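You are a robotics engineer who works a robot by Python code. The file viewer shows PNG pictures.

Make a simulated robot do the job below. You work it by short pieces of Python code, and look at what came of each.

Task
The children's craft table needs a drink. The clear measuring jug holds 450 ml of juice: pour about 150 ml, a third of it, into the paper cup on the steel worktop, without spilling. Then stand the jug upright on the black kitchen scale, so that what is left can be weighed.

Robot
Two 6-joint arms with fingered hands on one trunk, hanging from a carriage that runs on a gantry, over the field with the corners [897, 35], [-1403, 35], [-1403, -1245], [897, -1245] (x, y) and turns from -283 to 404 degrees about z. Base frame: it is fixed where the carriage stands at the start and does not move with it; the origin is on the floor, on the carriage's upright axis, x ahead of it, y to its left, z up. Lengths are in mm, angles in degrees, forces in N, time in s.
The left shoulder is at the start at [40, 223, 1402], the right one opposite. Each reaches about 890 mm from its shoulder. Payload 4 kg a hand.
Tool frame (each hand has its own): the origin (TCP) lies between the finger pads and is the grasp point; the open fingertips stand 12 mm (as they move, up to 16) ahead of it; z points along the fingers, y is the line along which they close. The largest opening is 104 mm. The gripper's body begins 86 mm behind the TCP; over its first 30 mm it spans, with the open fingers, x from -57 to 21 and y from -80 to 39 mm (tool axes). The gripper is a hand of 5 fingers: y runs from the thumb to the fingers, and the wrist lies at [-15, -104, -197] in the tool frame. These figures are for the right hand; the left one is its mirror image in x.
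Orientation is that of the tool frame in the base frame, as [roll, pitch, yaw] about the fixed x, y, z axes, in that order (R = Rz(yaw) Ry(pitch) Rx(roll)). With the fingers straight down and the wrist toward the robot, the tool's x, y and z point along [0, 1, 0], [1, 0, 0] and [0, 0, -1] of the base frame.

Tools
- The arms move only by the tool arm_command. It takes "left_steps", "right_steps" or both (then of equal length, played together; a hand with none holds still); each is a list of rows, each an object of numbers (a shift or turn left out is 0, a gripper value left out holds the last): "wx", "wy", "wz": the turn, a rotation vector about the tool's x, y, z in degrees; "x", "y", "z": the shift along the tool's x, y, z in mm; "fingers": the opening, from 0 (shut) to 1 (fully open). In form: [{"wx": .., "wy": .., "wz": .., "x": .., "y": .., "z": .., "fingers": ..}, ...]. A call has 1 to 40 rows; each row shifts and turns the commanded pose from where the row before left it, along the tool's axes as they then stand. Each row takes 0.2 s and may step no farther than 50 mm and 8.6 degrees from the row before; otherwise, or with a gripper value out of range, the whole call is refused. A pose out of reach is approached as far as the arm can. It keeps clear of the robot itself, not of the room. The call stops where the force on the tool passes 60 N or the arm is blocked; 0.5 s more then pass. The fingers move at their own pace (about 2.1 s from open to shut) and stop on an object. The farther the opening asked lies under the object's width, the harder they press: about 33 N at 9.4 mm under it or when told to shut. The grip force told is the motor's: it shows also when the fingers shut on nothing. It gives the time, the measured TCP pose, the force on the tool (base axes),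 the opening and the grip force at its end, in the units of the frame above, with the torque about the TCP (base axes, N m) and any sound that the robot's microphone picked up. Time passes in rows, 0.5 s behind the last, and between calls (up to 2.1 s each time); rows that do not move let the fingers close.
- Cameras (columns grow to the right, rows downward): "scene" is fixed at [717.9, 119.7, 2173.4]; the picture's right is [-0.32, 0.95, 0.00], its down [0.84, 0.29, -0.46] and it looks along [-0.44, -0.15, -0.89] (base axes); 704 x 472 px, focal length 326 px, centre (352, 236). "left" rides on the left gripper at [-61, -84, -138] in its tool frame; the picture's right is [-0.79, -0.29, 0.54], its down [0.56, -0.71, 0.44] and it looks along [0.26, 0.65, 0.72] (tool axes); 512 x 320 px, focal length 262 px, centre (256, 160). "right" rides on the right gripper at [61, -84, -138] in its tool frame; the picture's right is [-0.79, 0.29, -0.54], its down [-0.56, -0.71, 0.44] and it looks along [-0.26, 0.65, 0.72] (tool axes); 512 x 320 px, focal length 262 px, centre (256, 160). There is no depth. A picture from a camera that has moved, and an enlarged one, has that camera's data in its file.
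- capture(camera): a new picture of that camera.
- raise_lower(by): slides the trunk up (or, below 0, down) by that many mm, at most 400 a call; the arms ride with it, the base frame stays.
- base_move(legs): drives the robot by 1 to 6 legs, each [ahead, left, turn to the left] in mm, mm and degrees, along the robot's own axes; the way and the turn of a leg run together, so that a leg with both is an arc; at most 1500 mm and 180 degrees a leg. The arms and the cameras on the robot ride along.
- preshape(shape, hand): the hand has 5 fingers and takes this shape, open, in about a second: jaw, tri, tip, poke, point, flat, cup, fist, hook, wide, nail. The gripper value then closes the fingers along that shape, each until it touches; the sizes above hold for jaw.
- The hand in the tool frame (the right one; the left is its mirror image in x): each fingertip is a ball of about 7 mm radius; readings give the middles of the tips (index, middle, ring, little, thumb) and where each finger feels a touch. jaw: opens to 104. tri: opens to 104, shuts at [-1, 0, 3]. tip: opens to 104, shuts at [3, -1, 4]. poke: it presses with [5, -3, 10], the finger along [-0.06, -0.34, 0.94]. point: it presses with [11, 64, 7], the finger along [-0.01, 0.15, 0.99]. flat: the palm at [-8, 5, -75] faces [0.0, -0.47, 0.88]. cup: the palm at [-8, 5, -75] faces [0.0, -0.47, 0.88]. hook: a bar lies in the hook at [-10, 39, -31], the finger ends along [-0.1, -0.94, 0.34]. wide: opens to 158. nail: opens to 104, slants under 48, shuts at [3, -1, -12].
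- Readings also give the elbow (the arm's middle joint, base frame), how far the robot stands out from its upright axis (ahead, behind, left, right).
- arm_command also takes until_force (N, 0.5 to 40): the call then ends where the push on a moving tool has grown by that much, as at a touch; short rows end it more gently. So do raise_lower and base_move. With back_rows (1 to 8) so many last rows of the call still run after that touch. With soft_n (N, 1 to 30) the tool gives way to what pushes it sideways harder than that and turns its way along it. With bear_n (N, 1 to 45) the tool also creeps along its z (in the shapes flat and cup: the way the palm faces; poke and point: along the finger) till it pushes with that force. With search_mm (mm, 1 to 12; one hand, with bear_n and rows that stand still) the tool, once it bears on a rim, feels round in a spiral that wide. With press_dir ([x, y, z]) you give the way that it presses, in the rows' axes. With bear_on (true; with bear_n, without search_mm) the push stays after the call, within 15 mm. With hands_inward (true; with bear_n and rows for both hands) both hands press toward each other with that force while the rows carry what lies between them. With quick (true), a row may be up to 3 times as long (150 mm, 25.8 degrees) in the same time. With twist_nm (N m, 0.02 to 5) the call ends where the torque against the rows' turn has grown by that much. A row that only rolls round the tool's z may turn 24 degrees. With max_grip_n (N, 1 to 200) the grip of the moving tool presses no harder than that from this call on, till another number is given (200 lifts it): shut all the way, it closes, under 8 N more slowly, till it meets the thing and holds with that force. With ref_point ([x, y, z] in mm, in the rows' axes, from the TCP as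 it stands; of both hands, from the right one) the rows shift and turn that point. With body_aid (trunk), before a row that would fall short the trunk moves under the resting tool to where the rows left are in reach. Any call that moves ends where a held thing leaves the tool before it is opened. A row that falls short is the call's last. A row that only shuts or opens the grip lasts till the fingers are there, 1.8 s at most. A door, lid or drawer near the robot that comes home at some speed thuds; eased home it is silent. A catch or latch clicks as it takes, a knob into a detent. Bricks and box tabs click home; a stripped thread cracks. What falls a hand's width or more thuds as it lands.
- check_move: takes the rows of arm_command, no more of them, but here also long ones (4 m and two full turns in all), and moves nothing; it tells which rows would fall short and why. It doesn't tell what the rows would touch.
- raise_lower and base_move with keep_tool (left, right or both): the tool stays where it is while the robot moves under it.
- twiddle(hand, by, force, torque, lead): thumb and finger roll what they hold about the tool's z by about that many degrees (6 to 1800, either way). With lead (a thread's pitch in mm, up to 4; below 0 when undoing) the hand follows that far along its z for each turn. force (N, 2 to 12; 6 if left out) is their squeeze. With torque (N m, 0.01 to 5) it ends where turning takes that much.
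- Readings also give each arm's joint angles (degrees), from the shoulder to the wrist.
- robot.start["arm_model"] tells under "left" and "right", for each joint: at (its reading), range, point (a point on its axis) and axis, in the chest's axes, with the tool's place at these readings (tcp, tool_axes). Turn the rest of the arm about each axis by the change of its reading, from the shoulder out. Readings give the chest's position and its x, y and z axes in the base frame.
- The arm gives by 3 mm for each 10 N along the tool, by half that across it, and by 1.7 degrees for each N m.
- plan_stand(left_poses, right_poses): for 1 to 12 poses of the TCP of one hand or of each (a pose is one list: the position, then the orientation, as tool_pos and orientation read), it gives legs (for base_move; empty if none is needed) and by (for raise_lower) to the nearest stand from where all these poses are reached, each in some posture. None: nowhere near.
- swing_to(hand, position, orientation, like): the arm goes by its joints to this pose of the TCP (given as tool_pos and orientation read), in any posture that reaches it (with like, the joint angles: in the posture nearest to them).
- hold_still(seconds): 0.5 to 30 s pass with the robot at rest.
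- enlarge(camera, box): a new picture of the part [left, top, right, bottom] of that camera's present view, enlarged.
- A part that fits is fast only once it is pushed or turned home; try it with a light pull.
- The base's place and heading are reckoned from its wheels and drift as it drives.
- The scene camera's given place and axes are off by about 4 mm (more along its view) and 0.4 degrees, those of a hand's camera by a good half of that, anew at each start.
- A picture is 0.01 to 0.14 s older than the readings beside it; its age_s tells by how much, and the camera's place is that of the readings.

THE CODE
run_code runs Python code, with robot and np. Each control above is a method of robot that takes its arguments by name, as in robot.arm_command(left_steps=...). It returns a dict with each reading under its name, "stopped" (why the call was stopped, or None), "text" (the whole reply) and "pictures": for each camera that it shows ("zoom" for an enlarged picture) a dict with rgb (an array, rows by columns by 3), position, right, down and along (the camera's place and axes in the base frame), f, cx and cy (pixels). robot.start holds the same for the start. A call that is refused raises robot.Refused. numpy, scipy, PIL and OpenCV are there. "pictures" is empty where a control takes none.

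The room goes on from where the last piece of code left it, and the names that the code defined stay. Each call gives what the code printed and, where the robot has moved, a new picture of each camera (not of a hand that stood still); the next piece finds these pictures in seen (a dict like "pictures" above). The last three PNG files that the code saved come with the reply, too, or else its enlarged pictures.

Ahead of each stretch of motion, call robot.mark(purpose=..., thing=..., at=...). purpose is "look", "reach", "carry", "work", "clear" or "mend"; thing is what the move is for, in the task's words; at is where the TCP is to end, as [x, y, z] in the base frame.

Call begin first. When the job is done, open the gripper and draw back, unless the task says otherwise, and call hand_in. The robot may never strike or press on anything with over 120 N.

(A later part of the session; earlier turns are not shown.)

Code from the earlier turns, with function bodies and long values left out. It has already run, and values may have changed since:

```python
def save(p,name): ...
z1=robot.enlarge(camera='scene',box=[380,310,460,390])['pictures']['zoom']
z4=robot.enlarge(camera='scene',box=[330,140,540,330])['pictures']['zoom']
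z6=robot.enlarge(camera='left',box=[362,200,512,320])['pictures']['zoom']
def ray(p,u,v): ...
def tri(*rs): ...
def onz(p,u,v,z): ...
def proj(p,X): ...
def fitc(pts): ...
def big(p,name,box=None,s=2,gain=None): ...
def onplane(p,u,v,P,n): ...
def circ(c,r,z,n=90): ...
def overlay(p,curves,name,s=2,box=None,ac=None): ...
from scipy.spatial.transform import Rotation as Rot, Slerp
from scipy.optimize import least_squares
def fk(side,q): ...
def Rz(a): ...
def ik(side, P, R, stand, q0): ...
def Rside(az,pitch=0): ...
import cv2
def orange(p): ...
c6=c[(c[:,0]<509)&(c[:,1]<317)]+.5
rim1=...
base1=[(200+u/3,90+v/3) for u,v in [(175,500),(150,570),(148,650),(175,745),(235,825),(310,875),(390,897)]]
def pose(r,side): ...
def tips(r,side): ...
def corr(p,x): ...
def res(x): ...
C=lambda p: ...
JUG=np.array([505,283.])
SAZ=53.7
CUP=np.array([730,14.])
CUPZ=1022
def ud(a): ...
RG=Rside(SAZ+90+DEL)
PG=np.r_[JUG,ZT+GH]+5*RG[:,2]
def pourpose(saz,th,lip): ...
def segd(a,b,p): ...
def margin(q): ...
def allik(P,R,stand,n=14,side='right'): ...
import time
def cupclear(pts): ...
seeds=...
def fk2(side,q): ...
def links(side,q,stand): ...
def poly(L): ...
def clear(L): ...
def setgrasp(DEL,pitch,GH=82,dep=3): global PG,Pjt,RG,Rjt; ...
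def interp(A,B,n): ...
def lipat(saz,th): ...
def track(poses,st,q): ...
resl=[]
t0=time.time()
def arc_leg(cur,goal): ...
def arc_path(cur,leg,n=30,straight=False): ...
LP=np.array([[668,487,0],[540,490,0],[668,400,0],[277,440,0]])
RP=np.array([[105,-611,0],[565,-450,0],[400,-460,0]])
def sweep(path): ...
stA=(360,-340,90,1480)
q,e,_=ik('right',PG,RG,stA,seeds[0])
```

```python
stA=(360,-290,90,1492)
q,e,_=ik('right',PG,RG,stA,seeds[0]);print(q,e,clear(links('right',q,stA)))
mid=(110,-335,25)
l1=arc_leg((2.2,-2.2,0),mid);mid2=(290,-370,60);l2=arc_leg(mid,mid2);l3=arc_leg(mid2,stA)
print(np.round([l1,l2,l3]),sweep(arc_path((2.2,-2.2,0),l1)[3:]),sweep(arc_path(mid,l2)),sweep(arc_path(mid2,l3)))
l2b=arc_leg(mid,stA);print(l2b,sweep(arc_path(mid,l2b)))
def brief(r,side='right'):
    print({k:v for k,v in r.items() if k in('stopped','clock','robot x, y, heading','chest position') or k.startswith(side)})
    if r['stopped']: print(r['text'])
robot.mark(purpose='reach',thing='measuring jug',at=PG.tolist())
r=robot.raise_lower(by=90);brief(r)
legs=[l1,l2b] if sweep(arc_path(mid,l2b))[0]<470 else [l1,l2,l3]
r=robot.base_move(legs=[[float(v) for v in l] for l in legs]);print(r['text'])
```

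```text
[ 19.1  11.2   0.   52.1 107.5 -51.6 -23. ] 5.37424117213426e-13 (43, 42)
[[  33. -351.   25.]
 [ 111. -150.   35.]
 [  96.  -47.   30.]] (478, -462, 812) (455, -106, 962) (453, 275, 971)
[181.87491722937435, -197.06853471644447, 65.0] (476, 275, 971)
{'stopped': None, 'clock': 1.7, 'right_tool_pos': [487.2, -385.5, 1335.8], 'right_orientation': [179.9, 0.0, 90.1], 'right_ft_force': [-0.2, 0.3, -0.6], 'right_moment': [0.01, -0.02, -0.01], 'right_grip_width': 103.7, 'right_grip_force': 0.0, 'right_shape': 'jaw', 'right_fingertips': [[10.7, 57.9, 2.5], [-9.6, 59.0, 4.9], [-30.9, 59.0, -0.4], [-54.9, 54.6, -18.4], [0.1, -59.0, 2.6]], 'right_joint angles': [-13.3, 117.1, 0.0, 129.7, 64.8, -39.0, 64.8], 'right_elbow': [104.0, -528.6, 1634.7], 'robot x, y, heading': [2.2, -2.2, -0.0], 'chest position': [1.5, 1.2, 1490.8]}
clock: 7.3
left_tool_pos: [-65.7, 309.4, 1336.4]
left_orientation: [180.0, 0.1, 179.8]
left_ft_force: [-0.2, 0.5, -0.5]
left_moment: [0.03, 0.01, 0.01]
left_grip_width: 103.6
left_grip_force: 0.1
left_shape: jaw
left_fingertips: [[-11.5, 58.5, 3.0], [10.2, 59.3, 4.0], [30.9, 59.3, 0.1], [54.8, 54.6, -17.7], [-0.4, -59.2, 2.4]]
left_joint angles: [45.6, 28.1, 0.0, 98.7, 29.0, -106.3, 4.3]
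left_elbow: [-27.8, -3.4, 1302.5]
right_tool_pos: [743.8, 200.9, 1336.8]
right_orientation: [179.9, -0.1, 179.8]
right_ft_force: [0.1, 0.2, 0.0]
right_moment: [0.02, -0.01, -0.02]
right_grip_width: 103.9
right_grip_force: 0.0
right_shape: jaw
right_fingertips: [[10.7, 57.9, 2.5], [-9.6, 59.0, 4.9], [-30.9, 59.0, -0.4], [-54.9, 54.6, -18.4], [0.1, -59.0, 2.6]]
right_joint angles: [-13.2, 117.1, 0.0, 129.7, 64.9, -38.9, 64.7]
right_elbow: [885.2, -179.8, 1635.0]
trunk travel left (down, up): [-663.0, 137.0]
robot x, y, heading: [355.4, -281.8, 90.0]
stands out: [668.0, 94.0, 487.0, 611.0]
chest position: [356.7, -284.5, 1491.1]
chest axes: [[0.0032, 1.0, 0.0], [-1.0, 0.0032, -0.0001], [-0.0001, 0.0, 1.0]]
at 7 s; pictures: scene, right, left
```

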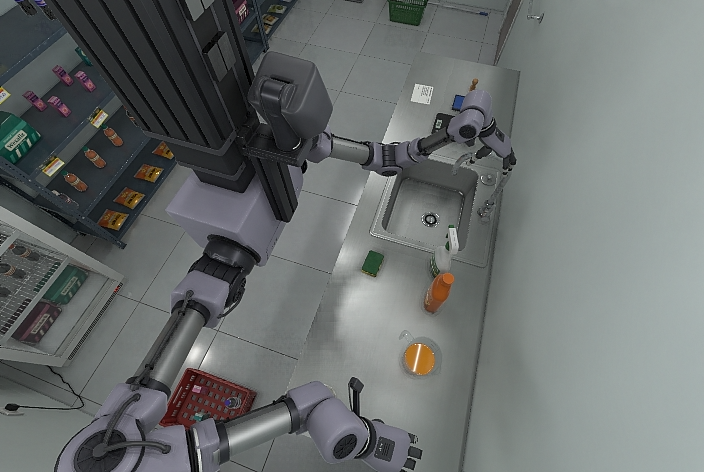

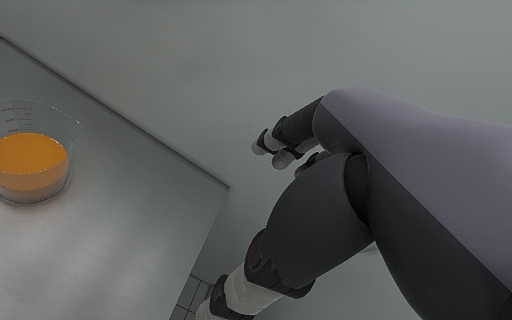

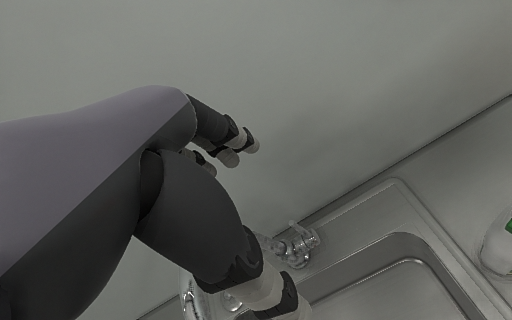

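```python
rA=r
j1=robot.enlarge(camera='right',box=[0,90,128,220])['pictures']['zoom']
sc1=C(robot.enlarge(camera='scene',box=[400,70,520,170])['pictures']['zoom'])
hb=C(robot.enlarge(camera='scene',box=[340,370,440,472])['pictures']['zoom'])
def jugmodel(c,z0,H=150,r0=49.4,r1=60.5,saz=SAZ):
    return [circ(c,r0,z0),circ(c,r1,z0+H),(np.r_[c,z0+H]+71*ud(saz))[None]]
overlay(j1,jugmodel(JUG,905),'o1.png',s=3,ac=0.2)
overlay(sc1,[],'o2.png',s=2)
overlay(hb,[t[None] for t in tips(rA,'right')],'o3.png',s=2)
print({k:v for k,v in j1.items() if k!='rgb'})
```

```text
{'position': array([ 683.6,  118.3, 1474.7]), 'right': array([0.8, 0.3, 0.5]), 'down': array([ 0.6, -0.7, -0.4]), 'along': array([ 0.3,  0.6, -0.7]), 'f': 644.3, 'cx': 630.2, 'cy': 172.3, 'age_s': 0.04}
at 7 s; pictures: o1.png, o2.png, o3.png
```

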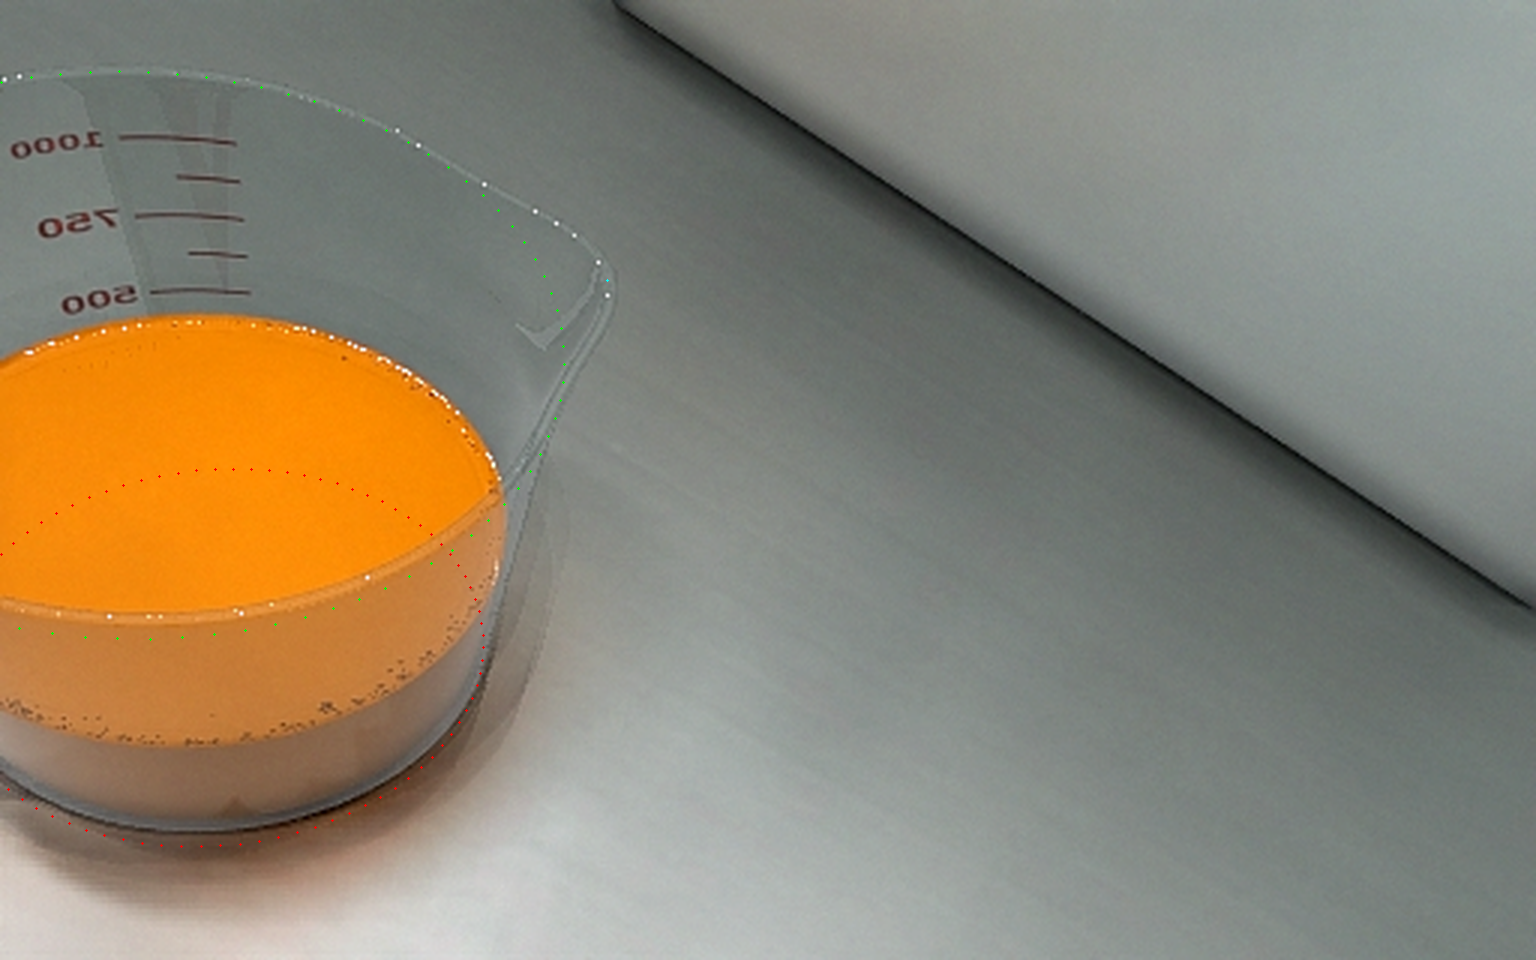

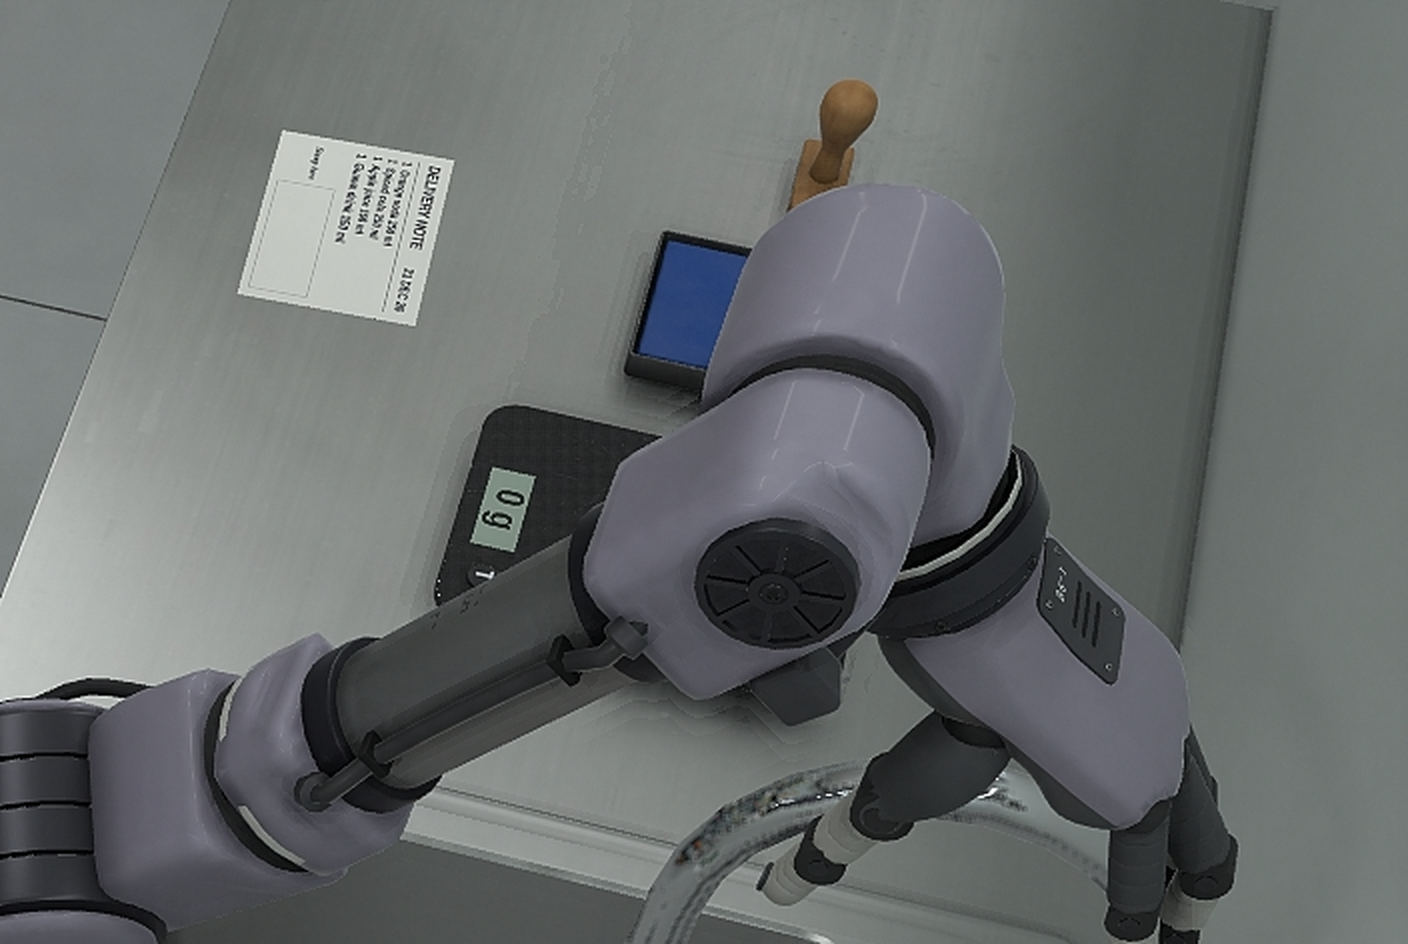

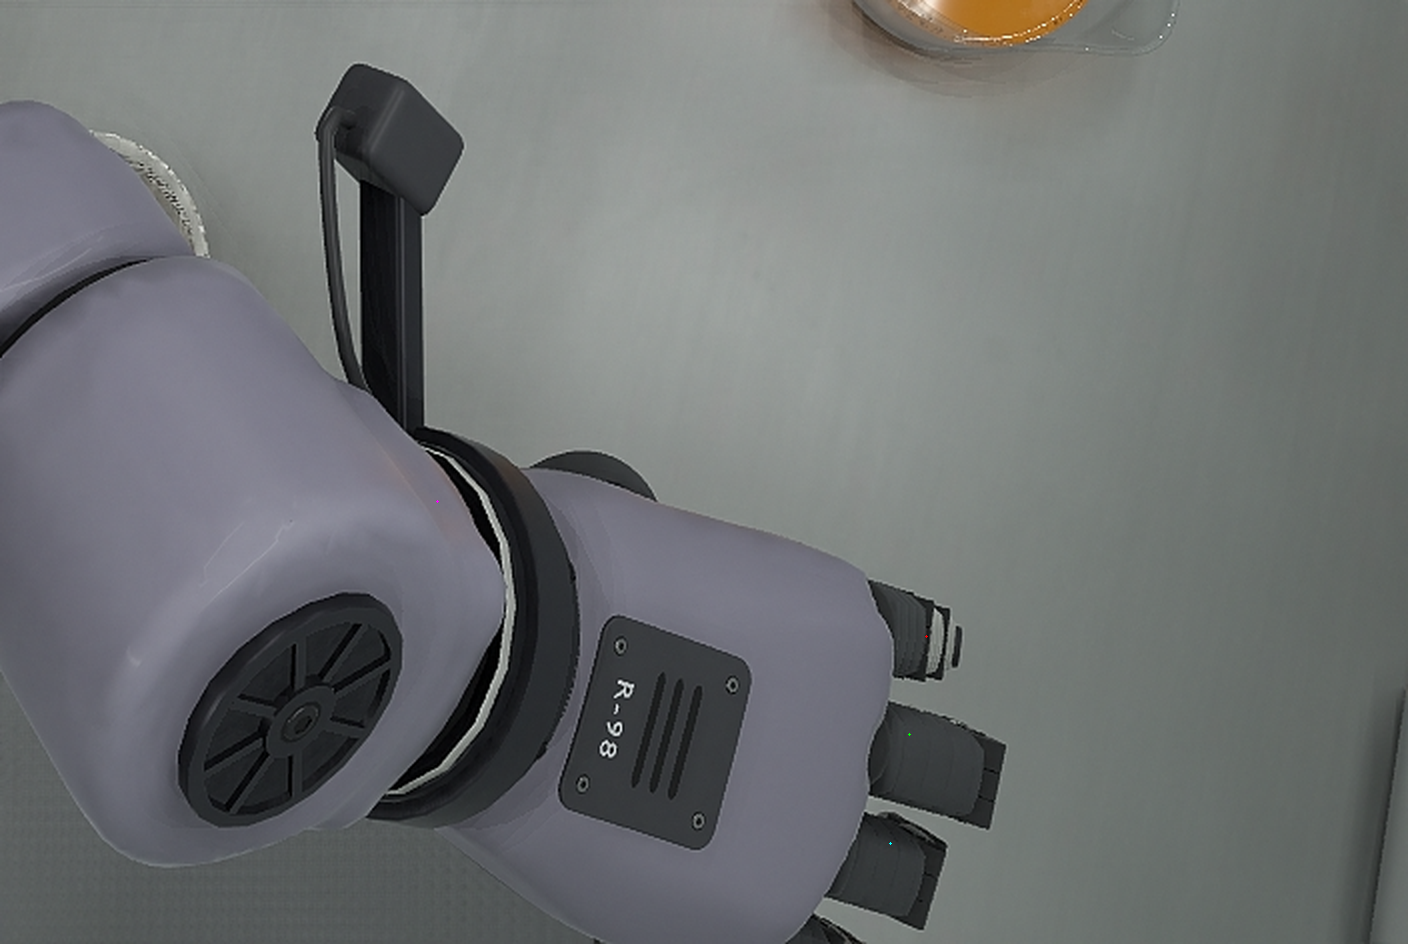

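```python
rimR=[(u/3,v/3) for u,v in [(5,75),(60,69),(140,66),(220,72),(280,83),(20,613),(110,625),(200,623),(280,611)]]
baseR=[(u/3,v/3) for u,v in [(20,788),(100,822),(190,831),(280,820),(360,793),(440,742),(480,680)]]
a=j1['rgb'].astype(int);m=((a[...,0]-a[...,2])>115).astype('uint8')
cs,_=cv2.findContours(m,cv2.RETR_EXTERNAL,cv2.CHAIN_APPROX_NONE);c=max(cs,key=len)[:,0];cj=(c[c[:,0]>2]+.5)[::6]
def rad(p,pts,z,c):
    P=np.array([ray(p,u,v) for u,v in pts]);X=P[:,0]+P[:,1]*((z-P[:,0,2])/P[:,1,2])[:,None]
    return np.linalg.norm(X[:,:2]-c,axis=1)
def res(x):
    cx,cy,z0,z1_,r0,r1,zj,rj,dx,dy,lx,ly=x;c=np.array([cx,cy]);cS=c+[dx,dy];cL=c+[lx,ly]
    return np.r_[rad(j1,rimR,z1_,c)-r1,rad(j1,baseR,z0,c)-r0,(rad(j1,cj,zj,c)-rj)*.5,
      rad(C(z1),rim1,z1_,cS)-r1,rad(C(z1),base1,z0,cS)-r0,rad(z6,c6[::15],zj,cL)-rj,dx/4,dy/4,lx/4,ly/4]
s=least_squares(res,[505,283,905,1055,49,60,965,53,0,0,0,0],loss='soft_l1');print(s.x,np.abs(s.fun).max())
zz=s.x[3]
print('spout',onz(j1,617/3,283/3,zz),onz(C(z1),200+805/3,90+878/3,zz),onz(z6,300+112/3,530/3,zz))
# heights of scale marks
def oncyl(p,u,v,c,rf,far=True):
    o,d=ray(p,u,v);ts=np.linspace(50,1500,14501);X=o+ts[:,None]*d;g=np.linalg.norm(X[:,:2]-c,axis=1)-rf(X[:,2])
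    i=np.where(np.diff(np.sign(g))!=0)[0];return X[i[-1 if far else 0]]
rf=lambda z:s.x[4]+(s.x[5]-2-s.x[4])*(z-s.x[2])/(zz-s.x[2])
print([oncyl(j1,u/3,v/3,s.x[:2],rf) for u,v in [(200,138),(205,178),(205,216),(215,254),(215,291),(215,316)]])
```

```text
[ 509.6  282.9  928.8 1064.    50.4   59.4 1010.3   35.9   -1.6   -0.5    6.7   11.9] 6.314571456163101
spout [ 551.5  336.2 1064. ] [ 548.2  341.3 1064. ] [ 546.6  339.3 1064. ]
[array([ 473.1,  325.9, 1044.1]), array([ 473.5,  325.3, 1030.8]), array([ 473.3,  324.2, 1017.5]), array([ 474.3,  324.2, 1003.7]), array([474.2, 323. , 989.5]), array([474.1, 322.2, 979.6])]
at 7 s; pictures: none, as the robot has not moved
```

```python
cj=np.array([(u/3,v/3) for u,v in [(10,357),(100,325),(200,314),(300,325),(400,362),(470,420),(503,490),(503,560),(470,630),(400,690),(300,732),(190,747),(90,740),(15,718)]])
def res(x):
    cx,cy,z0,z1_,r0,r1,zj,rj,dx,dy,lx,ly=x;c=np.array([cx,cy]);cS=c+[dx,dy];cL=c+[lx,ly]
    return np.r_[rad(j1,rimR,z1_,c)-r1,rad(j1,baseR,z0,c)-r0,(rad(j1,cj,zj,c)-rj),
      rad(C(z1),rim1,z1_,cS)-r1,rad(C(z1),base1,z0,cS)-r0,rad(z6,c6[::15],zj,cL)-rj,dx/4,dy/4,lx/4,ly/4]
s=least_squares(res,[505,283,905,1055,49,60,965,53,0,0,0,0],loss='soft_l1');print(s.x,np.abs(s.fun).max())
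zz=s.x[3]
print('spout',onz(j1,617/3,283/3,zz),onz(C(z1),200+805/3,90+878/3,zz),onz(z6,300+112/3,530/3,zz))
print([oncyl(j1,u/3,v/3,s.x[:2],rf) for u,v in [(200,138),(205,178),(205,216),(215,254),(215,291),(215,316)]])
for z0 in (900,910,920):
    s2=least_squares(lambda x:np.r_[res(x),(x[2]-z0)*5],s.x,loss='soft_l1');print(z0,s2.x,round(s2.cost,1))
```

```text
[ 505.   284.3  916.4 1057.    50.5   60.   975.    52.1    1.7   -0.6   -0.3   -4.1] 1.4882746972343668
spout [ 549.3  339.8 1057. ] [ 547.1  342.7 1057. ] [ 547.4  338.8 1057. ]
[array([ 469.9,  329.1, 1037.5]), array([ 470.3,  328.5, 1024. ]), array([ 470.1,  327.4, 1010.5]), array([471.2, 327.3, 996.6]), array([471. , 326.2, 982.1]), array([470.9, 325.3, 972. ])]
900 [ 501.7  287.4  900.  1049.4   49.9   60.7  965.7   53.1    3.6   -2.4    3.1   -8.9] 8.0
910 [ 503.7  285.5  910.  1054.1   50.3   60.3  971.3   52.5    2.4   -1.3    1.    -6. ] 5.8
920 [ 505.7  283.6  920.  1058.7   50.6   59.8  976.9   51.9    1.2   -0.2   -1.    -3.1] 5.5
at 7 s; pictures: none, as the robot has not moved
```

```python
ZT=913.;JUG=np.array([504.3,284.8]);SAZ=53.;CUPZ=1027;LIP=np.array([71,0,143.])
RJ0=np.c_[ud(SAZ),ud(SAZ+90),[0,0,1]];PJ0=np.r_[JUG,ZT]
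setgrasp(28,7,GH=77,dep=4)
def rows_from(cur,poses,fingers=None):
    rows=[];P0,R0_=cur
    for i,(P,R) in enumerate(poses):
        d=R0_.T@(P-P0);w=Rot.from_matrix(R0_.T@R).as_rotvec(degrees=True)
        row=dict(x=float(d[0]),y=float(d[1]),z=float(d[2]),wx=float(w[0]),wy=float(w[1]),wz=float(w[2]))
        if fingers is not None: row['fingers']=float(fingers[i] if hasattr(fingers,'__len__') else fingers)
        rows.append(row);P0,R0_=P,R
    return rows
def ease(n):
    t=np.linspace(0,1,n+1)[1:];return 0.35*t+0.65*(3*t**2-2*t**3)
def bez(pts,t):
    pts=[np.array(p,float) for p in pts]
    while len(pts)>1: pts=[a+(b-a)*t for a,b in zip(pts[:-1],pts[1:])]
    return pts[0]
def path(A,B,n,via=(),tt=None):
    s=Slerp([0,1],Rot.from_matrix([A[1],B[1]]));tt=ease(n) if tt is None else tt
    return [(bez([A[0],*via,B[0]],t),s(min(t,1)).as_matrix()) for t in tt]
def stand(r):
    c=r['chest position'];ax=np.array(r['chest axes']);return (c[0],c[1],r['robot x, y, heading'][2],c[2])
def mx(rows): return max(np.linalg.norm([w['x'],w['y'],w['z']]) for w in rows),max(np.linalg.norm([w['wx'],w['wy'],w['wz']]) for w in rows)
cur=pose(rA,'right');hz=np.r_[RG[:2,2],0];hz/=np.linalg.norm(hz)
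PRE=(PG-105*hz+[0,0,75],RG)
pp=path(cur,PRE,17,via=[PRE[0]+[40,-10,90]])
tr=track(pp+path(PRE,(PG,RG),5),stand(rA),np.array(rA['right_joint angles']))
for (q,e,L),(P,R) in zip(tr,pp+path(PRE,(PG,RG),5)): print(P,q,round(e,1),clear(L),L[1])
rows=rows_from(cur,pp);print(mx(rows))
print(robot.check_move(right_steps=rows+rows_from(PRE,path(PRE,(PG,RG),5)))['text'])
```

```text
[ 738.4  204.  1327. ] [-14.8 115.6   0.  129.4  63.  -37.4  66.6] 0.0 (413, 521) [ 889.9 -177.3 1627.3]
[ 730.9  208.4 1313.1] [-17.8 115.4   0.  128.5  60.4 -33.5  70. ] 0.0 (399, 506) [ 890.6 -170.5 1622.1]
[ 721.6  213.7 1296. ] [-22.  115.3   0.  127.   56.3 -28.2  75.2] 0.0 (380, 486) [ 890.8 -161.4 1616. ]
[ 711.   219.6 1276.4] [-27.4 115.5   0.  124.7  49.1 -21.4  83.5] 0.0 (355, 462) [ 890.4 -149.7 1608.6]
[ 699.6  225.9 1255.1] [-34.1 115.9   0.  120.4  34.2 -12.8  99.6] 0.0 (323, 435) [ 889.2 -135.1 1598.7]
[ 687.8  232.2 1232.9] [-40.2 116.5   0.  111.7  -3.7  -2.6 139.7] 9.5 (301, 410) [ 887.5 -122.1 1589. ]
[ 676.   238.4 1210.4] [-41.3 115.2   0.  112.4  -9.   -3.6 147.6] 35.9 (290, 399) [ 891.1 -125.2 1581.1]
[ 664.5  244.2 1188.3] [-44.6 117.7   0.  112.8 -28.3 -10.5 172. ] 60.5 (275, 382) [ 884.4 -110.8 1583.7]
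[ 653.7  249.6 1167.1] [-45.6 115.7   0.  114.5 -26.8 -12.4 172. ] 85.9 (264, 373) [ 889.7 -116.8 1574. ]
[ 643.6  254.2 1147.2] [-45.8 112.2   0.  115.8 -26.2 -12.5 172. ] 111.0 (254, 365) [ 898.1 -130.  1560.3]
[ 634.5  258.2 1129. ] [-45.2 106.8   0.  116.5 -26.6 -11.  172. ] 134.6 (242, 354) [ 909.1 -152.5 1539.8]
[ 626.6  261.5 1112.7] [  5.5  31.2   0.   96.2  82.8 -49.5  17.5] 0.0 (131, 209) [ 758.1 -186.3 1201.1]
[ 619.8  264.1 1098.5] [  6.2  29.7   0.   91.   90.5 -48.2  11.5] 0.0 (104, 181) [ 750.3 -182.3 1197.2]
[ 614.1  266.  1086.5] [  7.1  28.4   0.   85.6  97.8 -48.1   5.7] 0.0 (82, 157) [ 743.3 -176.9 1194.5]
[ 609.6  267.5 1076.8] [  8.2  27.2   0.   80.6 104.1 -48.7   0.5] 0.0 (65, 137) [ 737.3 -170.8 1192.7]
[ 606.3  268.4 1069.5] [  9.3  26.3   0.   76.3 109.1 -49.8  -3.6] 0.0 (53, 121) [ 732.3 -164.8 1191.7]
[ 604.1  269.  1064.5] [ 10.2  25.7   0.   73.  112.4 -50.8  -6.4] 0.0 (46, 109) [ 728.8 -160.  1191.2]
[ 589.8  271.3 1054.2] [ 10.8  23.5   0.   71.5 111.  -50.8  -7.7] 0.0 (39, 98) [ 716.8 -155.9 1186.7]
[ 565.8  275.1 1036.9] [ 12.   19.9   0.   68.4 109.3 -50.7 -10.5] 0.0 (32, 81) [ 697.  -147.7 1181. ]
[ 538.6  279.4 1017.2] [ 13.8  16.2   0.   63.7 108.2 -50.7 -14.5] 0.0 (34, 61) [ 675.7 -136.2 1177.4]
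[514.6 283.2 999.8] [ 15.9  13.2   0.   58.4 108.1 -50.8 -18.9] 0.0 (38, 44) [ 658.1 -123.5 1177.2]
[500.4 285.4 989.5] [ 17.5  11.5   0.   54.4 108.6 -51.  -22.2] 0.0 (37, 34) [ 648.3 -114.1 1178.7]
(np.float64(26.11236517432242), np.float64(6.484970899979329))
right hand would fall short: row 6, 7, 8, 9, 10, 11, 12, 13, 14, 15, 16, 17, 18, 19, 20, 21, 22 (row 6: the arm can't take that pose from this posture; short by 12.0 mm and 3.0 degrees; another posture of the arm reaches the last pose; with body_aid the robot looks for a place from which the rows are in reach)
right fingertips at the last pose, as now bent (base frame): [[506.0, 343.0, 999.0], [508.0, 344.0, 978.0], [515.0, 342.0, 958.0], [535.0, 335.0, 936.0], [491.0, 227.0, 989.0]]
at 7 s; pictures: scene
```

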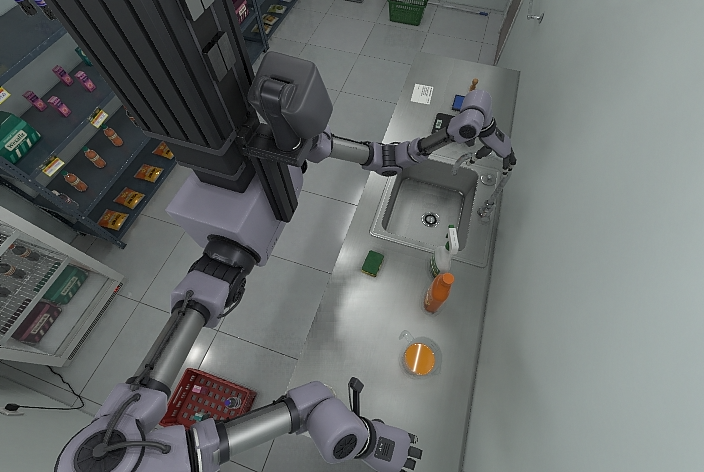

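```python
qa=np.array(rA['right_joint angles']);qb=tr[16][0];st=stand(rA)
for t in np.linspace(0,1,11):
    q=qa+(qb-qa)*t;p,R,_=fk('right',q);P=Rz(st[2])@p+[st[0],st[1],st[3]];Rw=Rz(st[2])@R
    box=np.array([[x,y,z] for x in(-66,24) for y in(-93,97) for z in(-100,0)])@Rw.T+P
    L=links('right',q,st)
    print(round(t,1),P,clear(L),'elb',L[1],'hand max',box.max(0),'min',box.min(0))
```

```text
0.0 [ 742.6  202.6 1337.9] (425, 533) elb [ 886.  -179.2 1636.9] hand max [ 808.7  299.7 1438. ] min [ 718.5  109.5 1337.8]
0.1 [ 777.1  214.5 1330.1] (418, 521) elb [ 907.  -194.8 1589.6] hand max [ 859.9  312.8 1434.2] min [ 747.   114.5 1321. ]
0.2 [ 805.8  221.4 1312.4] (402, 498) elb [ 919.7 -206.8 1538.8] hand max [ 904.1  320.4 1417.7] min [ 770.9  116.1 1295.1]
0.3 [ 825.7  225.4 1285.7] (378, 465) elb [ 923.8 -214.6 1485.9] hand max [ 937.6  324.6 1389.4] min [ 787.6  115.9 1260.9]
0.4 [ 834.1  228.2 1251.8] (346, 421) elb [ 919.1 -218.1 1432.6] hand max [ 957.1  327.4 1351.3] min [ 794.8  115.8 1220.1]
0.5 [ 829.4  231.3 1213.5] (305, 370) elb [ 905.8 -217.2 1380.5] hand max [ 960.4  330.4 1309.2] min [ 790.8  117.  1172.4]
0.6 [ 810.5  235.8 1173.8] (258, 314) elb [ 884.2 -212.  1331.3] hand max [ 946.3  334.6 1263.4] min [ 774.4  120.5 1123.9]
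0.7 [ 777.5  242.2 1136.1] (206, 257) elb [ 854.9 -203.  1286.5] hand max [ 914.5  340.6 1216.5] min [ 745.2  127.  1078.9]
0.8 [ 731.1  250.3 1103.5] (152, 201) elb [ 818.6 -190.7 1247.4] hand max [ 865.8  348.2 1171.7] min [ 703.5  136.3 1041.2]
0.9 [ 672.6  259.6 1078.9] (97, 151) elb [ 776.2 -176.1 1215.4] hand max [ 801.9  356.8 1132. ] min [ 650.2  147.8 1013.8]
1.0 [ 604.1  269.  1064.5] (46, 109) elb [ 728.8 -160.  1191.2] hand max [ 725.2  365.3 1100.5] min [586.6 160.4 999. ]
at 7 s; pictures: none, as the robot has not moved
```

```python
def eul(R): return Rot.from_matrix(R).as_euler('xyz',degrees=True).tolist()
robot.mark(purpose='reach',thing='measuring jug',at=PG.tolist())
r=robot.preshape(shape='wide',hand='right');brief(r)
r=robot.swing_to(hand='right',position=PRE[0].tolist(),orientation=eul(RG),like=qb.tolist());brief(r)
rB=r
j2=robot.capture(camera='right')['pictures']['right']
overlay(j2,jugmodel(JUG,ZT,H=143,r0=50.3,r1=60.2,saz=SAZ),'o1.png',s=3,ac=0.2)
```

```text
{'stopped': None, 'clock': 8.2, 'right_tool_pos': [743.7, 201.3, 1336.8], 'right_orientation': [180.0, 0.0, 179.9], 'right_ft_force': [0.3, 0.1, -0.6], 'right_moment': [0.02, -0.03, 0.0], 'right_grip_width': 147.3, 'right_grip_force': 0.1, 'right_shape': 'wide', 'right_fingertips': [[13.6, 83.9, -15.1], [-10.4, 84.3, -15.3], [-33.9, 84.7, -17.7], [-59.4, 72.1, -32.7], [-0.9, -83.3, -12.8]], 'right_joint angles': [-13.2, 117.1, 0.0, 129.7, 64.9, -39.0, 64.8], 'right_elbow': [885.2, -179.8, 1635.0], 'robot x, y, heading': [355.6, -281.6, 90.0], 'chest position': [356.8, -284.3, 1491.2]}
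{'stopped': None, 'clock': 11.7, 'right_tool_pos': [603.7, 269.1, 1064.0], 'right_orientation': [-178.2, -82.9, 169.4], 'right_ft_force': [-0.2, 0.5, 0.3], 'right_moment': [0.0, 0.01, 0.0], 'right_grip_width': 157.9, 'right_grip_force': 0.0, 'right_shape': 'wide', 'right_fingertips': [[13.7, 85.3, -15.8], [-10.7, 85.7, -16.8], [-33.9, 85.9, -19.5], [-60.5, 78.8, -39.0], [0.0, -83.7, -14.3]], 'right_joint angles': [10.3, 25.5, 0.0, 73.5, 111.6, -50.9, -5.5], 'right_elbow': [727.9, -156.5, 1188.3], 'robot x, y, heading': [355.6, -281.6, 90.0], 'chest position': [357.0, -284.2, 1489.4]}
at 12 s; pictures: scene, right, o1.png
```

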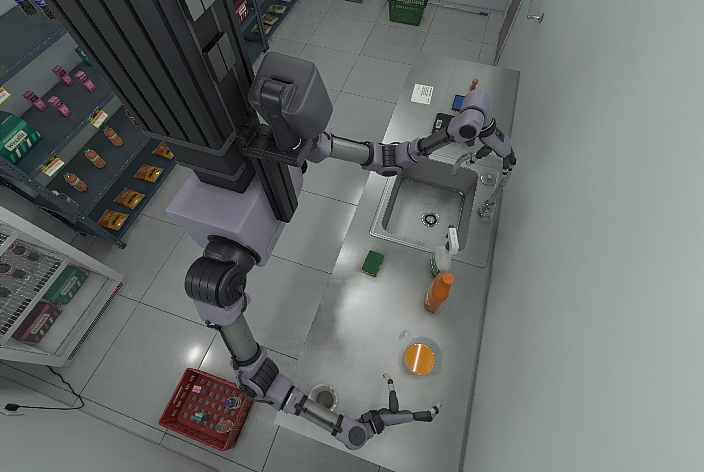

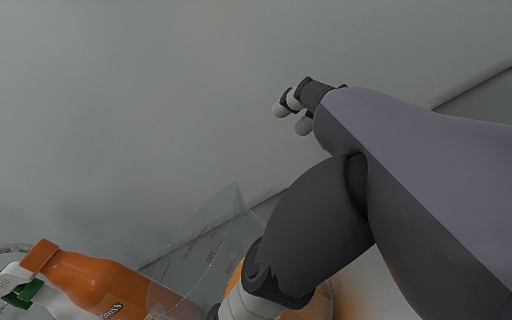

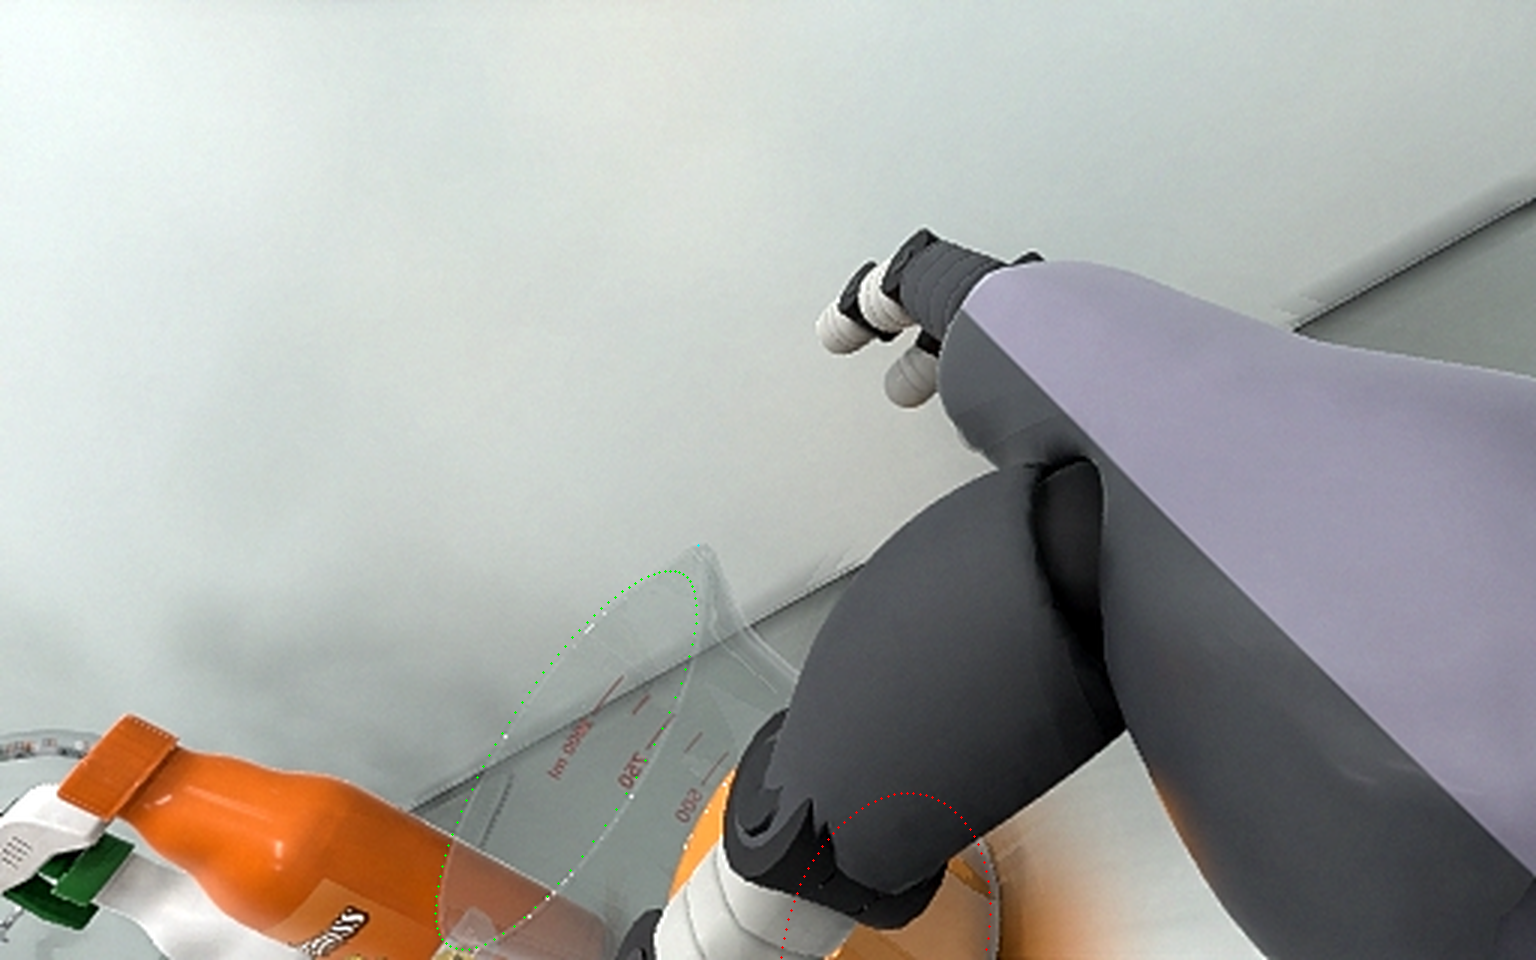

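```python
h2=C(robot.enlarge(camera='scene',box=[295,320,465,465])['pictures']['zoom'])
P,R=pose(rB,'right')
def tcirc(P,R,x,zc,rr): 
    t=np.linspace(0,2*np.pi,120);return np.c_[np.full(120,x),rr*np.cos(t),zc+rr*np.sin(t)]@R.T+P
overlay(h2,[tips(rB,'right'),tcirc(P,R,10,-5,56),circ(JUG,60.2,1056),circ(CUP,45,CUPZ),circ((P+R@[-15,-104,-197]),50,(P+R@[-15,-104,-197])[2])],'o1.png',s=2)
f0=robot.hold_still(seconds=2.0);print(f0['text'])
```

```text
clock: 13.7
left_tool_pos: [-65.9, 309.3, 1336.5]
left_orientation: [-180.0, 0.0, 179.9]
left_ft_force: [-0.8, -0.1, 0.1]
left_mean force: [-0.25, -0.12, 0.04]
left_moment: [-0.01, 0.0, -0.01]
left_grip_width: 103.6
left_grip_force: 0.0
left_shape: jaw
left_fingertips: [[-11.5, 58.5, 3.0], [10.2, 59.3, 4.0], [30.9, 59.3, 0.1], [54.8, 54.6, -17.7], [-0.4, -59.2, 2.4]]
left_joint angles: [45.7, 28.1, 0.0, 98.7, 29.0, -106.4, 4.3]
left_elbow: [-28.6, -6.7, 1299.1]
right_tool_pos: [603.9, 269.1, 1064.0]
right_orientation: [-178.2, -82.9, 169.4]
right_ft_force: [-0.4, 0.9, 0.2]
right_mean force: [0.19, 0.01, 0.13]
right_moment: [0.02, 0.02, -0.03]
right_grip_width: 157.9
right_grip_force: 0.1
right_shape: wide
right_fingertips: [[13.7, 85.3, -15.8], [-10.7, 85.7, -16.8], [-33.9, 85.9, -19.5], [-60.5, 78.8, -39.0], [0.0, -83.7, -14.3]]
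right_joint angles: [10.2, 25.6, 0.0, 73.6, 111.5, -50.8, -5.4]
right_elbow: [726.2, -160.4, 1187.1]
trunk travel left (down, up): [-663.0, 137.0]
robot x, y, heading: [355.6, -281.6, 90.0]
stands out: [668.0, 94.0, 487.0, 478.0]
chest position: [356.9, -284.1, 1489.4]
chest axes: [[0.0027, 1.0, 0.0], [-1.0, 0.0027, 0.0], [0.0, 0.0, 1.0]]
at 14 s; pictures: scene, o1.png
```

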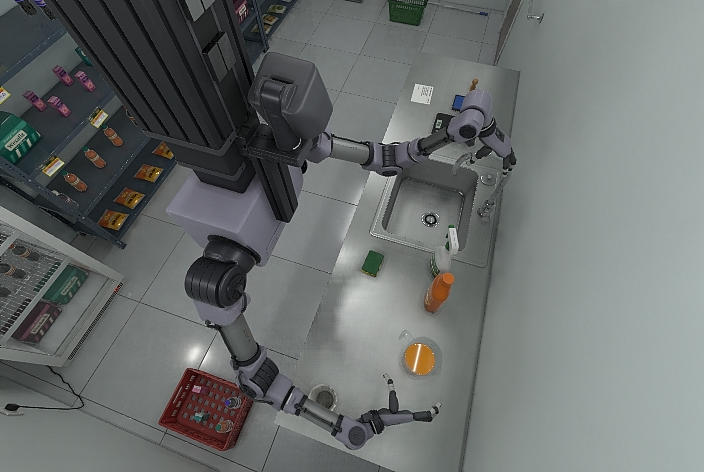

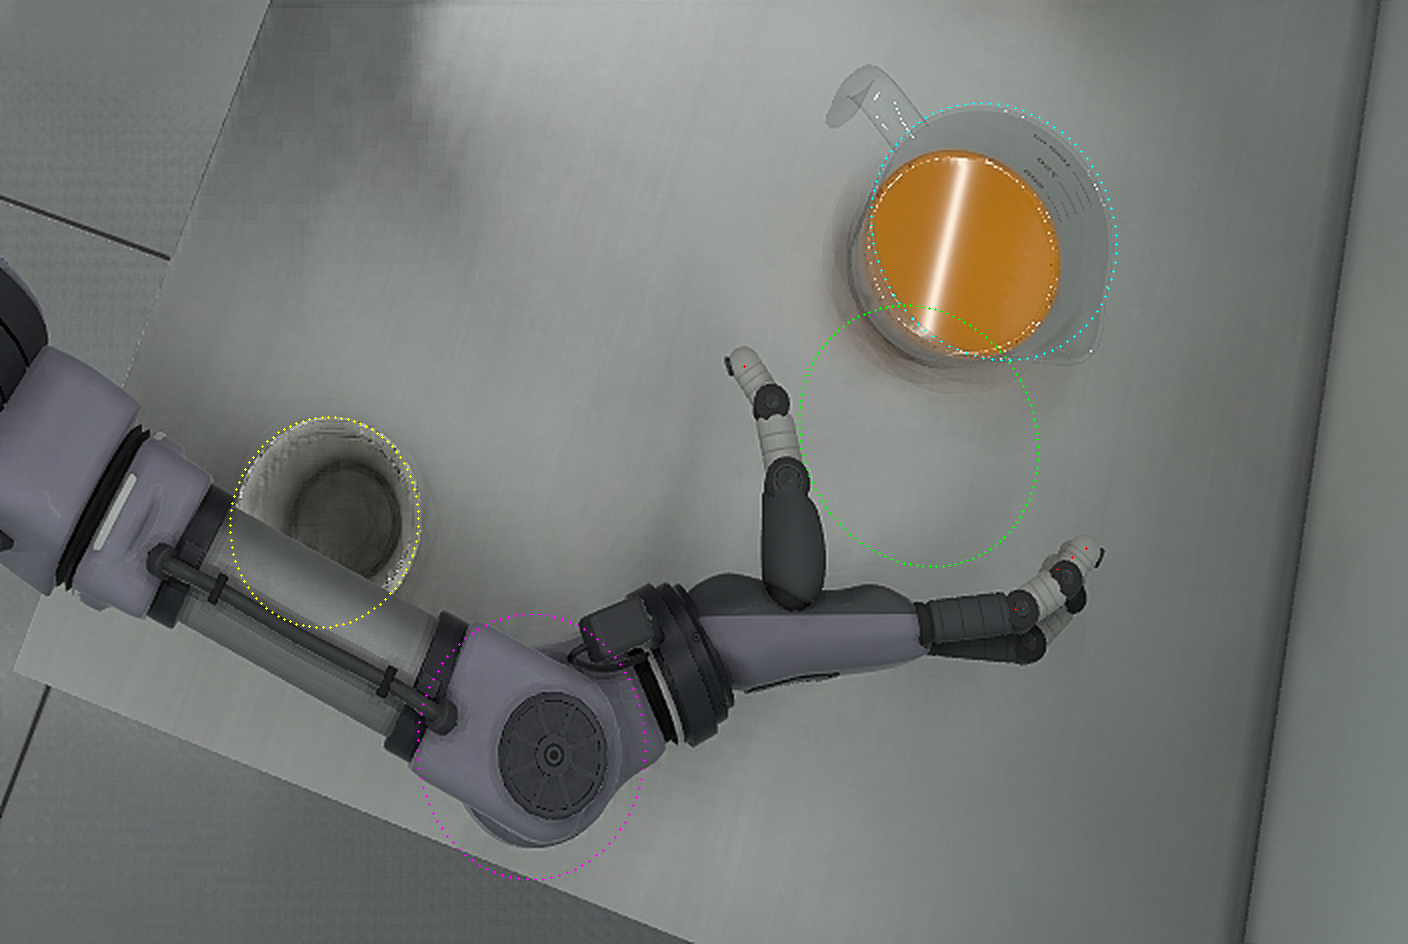

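```python
def totool(p,u,v,x,P=P,R=R):
    X=onplane(p,u,v,P+R[:,0]*x,R[:,0]);return R.T@(X-P)
prof={'thumb':([(760,358),(778,385),(790,402),(798,440),(808,478),(820,515),(826,560)],3),
 'palm':([(830,591),(868,584),(900,597),(918,603)],0),
 'index':([(960,598),(1005,595),(1030,580),(1050,562),(1072,542)],12)}
PT={}
for k,(pts,x) in prof.items():
    PT[k]=np.array([totool(h2,u,v,x) for u,v in pts]);print(k,PT[k][:,1:].round().tolist())
for c in [(0,-4),(3,-8),(5,-10),(6,-12),(8,-12),(8,-15),(10,-15)]:
    print(c,{k:(np.linalg.norm(v[:,1:]-c,axis=1).min()-56).round(1) for k,v in PT.items()})
print('tips',[totool(h2,u,v,x) for u,v,x in [(745,362,0),(1087,549,13.7)]])
```

```text
thumb [[283.0, 13.0], [302.0, -0.0], [314.0, -8.0], [326.0, -33.0], [339.0, -57.0], [353.0, -78.0], [363.0, -106.0]]
palm [[370.0, -124.0], [398.0, -105.0], [423.0, -102.0], [437.0, -99.0]]
index [[461.0, -82.0], [494.0, -63.0], [512.0, -44.0], [526.0, -24.0], [542.0, -1.0]]
(0, -4) {'thumb': np.float64(227.2), 'palm': np.float64(333.5), 'index': np.float64(411.5)}
(3, -8) {'thumb': np.float64(224.5), 'palm': np.float64(329.4), 'index': np.float64(407.9)}
(5, -10) {'thumb': np.float64(222.7), 'palm': np.float64(326.9), 'index': np.float64(405.6)}
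(6, -12) {'thumb': np.float64(221.8), 'palm': np.float64(325.3), 'index': np.float64(404.3)}
(8, -12) {'thumb': np.float64(219.8), 'palm': np.float64(323.4), 'index': np.float64(402.3)}
(8, -15) {'thumb': np.float64(220.1), 'palm': np.float64(322.6), 'index': np.float64(401.9)}
(10, -15) {'thumb': np.float64(218.1), 'palm': np.float64(320.6), 'index': np.float64(399.9)}
tips [array([ -0. , 272.5,   4.2]), array([ 13.7, 552.2,  -1. ])]
at 14 s; pictures: none, as the robot has not moved
```

```python
for k,(pts,x) in prof.items():
    PT[k]=np.array([totool(h2,u/2,v/2,x) for u,v in pts]);print(k,PT[k][:,1:].round().tolist())
for c in [(0,-4),(3,-8),(5,-10),(6,-12),(8,-12),(8,-15),(10,-15)]:
    print(c,{k:float((np.linalg.norm(v[:,1:]-c,axis=1).min()-56).round(1)) for k,v in PT.items()})
print('tips',[totool(h2,u/2,v/2,x) for u,v,x in [(745,362,0),(1087,549,13.7)]])
```

```text
thumb [[-79.0, -8.0], [-66.0, -15.0], [-58.0, -19.0], [-49.0, -33.0], [-38.0, -46.0], [-27.0, -57.0], [-18.0, -73.0]]
palm [[-11.0, -83.0], [3.0, -73.0], [18.0, -71.0], [27.0, -69.0]]
index [[41.0, -61.0], [59.0, -50.0], [67.0, -40.0], [72.0, -28.0], [79.0, -16.0]]
(0, -4) {'thumb': 0.4, 'palm': 12.9, 'index': 14.2}
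(3, -8) {'thumb': -0.3, 'palm': 8.8, 'index': 9.2}
(5, -10) {'thumb': -0.1, 'palm': 6.4, 'index': 6.4}
(6, -12) {'thumb': -0.6, 'palm': 4.2, 'index': 4.2}
(8, -12) {'thumb': 1.0, 'palm': 3.9, 'index': 3.0}
(8, -15) {'thumb': -0.9, 'palm': 0.9, 'index': 0.6}
(10, -15) {'thumb': 0.4, 'palm': 0.6, 'index': -0.6}
tips [array([  0. , -84.2, -12.3]), array([ 13.7,  85.5, -16. ])]
at 14 s; pictures: none, as the robot has not moved
```

```python
ZT=911.;PJ0=np.r_[JUG,ZT];LIP=np.array([71.5,0,145.])
RG=Rside(SAZ+90+28,6);PG=np.r_[JUG,ZT+78]-RG@np.array([0,4,-4.])
cur=pose(f0,'right')
pp=path(cur,(PG,RG),11,via=[PG-50*hz+[0,0,22]])
tr=track(pp,stand(f0),np.array(f0['right_joint angles']))
print(PG,[clear(t[2]) for t in tr],max(t[1] for t in tr))
rows=rows_from(cur,pp);ck=robot.check_move(right_steps=rows)['text'];print(ck)
if 'fall short' not in ck and min(clear(t[2])[0] for t in tr)>20:
    robot.mark(purpose='reach',thing='measuring jug',at=PG.tolist())
    r=robot.arm_command(right_steps=rows);brief(r);rC=r
    h3=C(robot.enlarge(camera='scene',box=[330,310,460,420])['pictures']['zoom'])
    overlay(h3,[tips(rC,'right'),circ(JUG,60.2,1056)],'o1.png',s=2)
```

```text
[499.7 281.5 988.6] [(43, 106), (38, 98), (33, 89), (29, 78), (28, 68), (30, 59), (32, 50), (33, 43), (32, 37), (32, 34), (32, 31)] 5.450385245061851e-12
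every row is in reach
right fingertips at the last pose, as now bent (base frame): [[529.0, 364.0, 1005.0], [530.0, 364.0, 981.0], [537.0, 363.0, 958.0], [558.0, 352.0, 934.0], [500.0, 197.0, 991.0]]
{'stopped': None, 'clock': 16.4, 'right_tool_pos': [499.2, 282.2, 989.3], 'right_orientation': [176.3, -84.1, 174.7], 'right_ft_force': [0.4, -0.7, -0.1], 'right_moment': [-0.04, 0.01, 0.03], 'right_grip_width': 157.9, 'right_grip_force': 0.1, 'right_shape': 'wide', 'right_fingertips': [[13.7, 85.3, -15.8], [-10.7, 85.7, -16.8], [-33.9, 85.9, -19.5], [-60.5, 78.8, -39.0], [0.0, -83.7, -14.3]], 'right_joint angles': [17.4, 11.5, 0.0, 53.8, 110.4, -51.8, -23.5], 'right_elbow': [649.7, -113.4, 1176.4], "right joints allow a turn about the tool's z of": [110.0, -10.0], 'robot x, y, heading': [355.6, -281.6, 90.0], 'chest position': [356.9, -284.1, 1489.4]}
at 16 s; pictures: scene, right, o1.png
```

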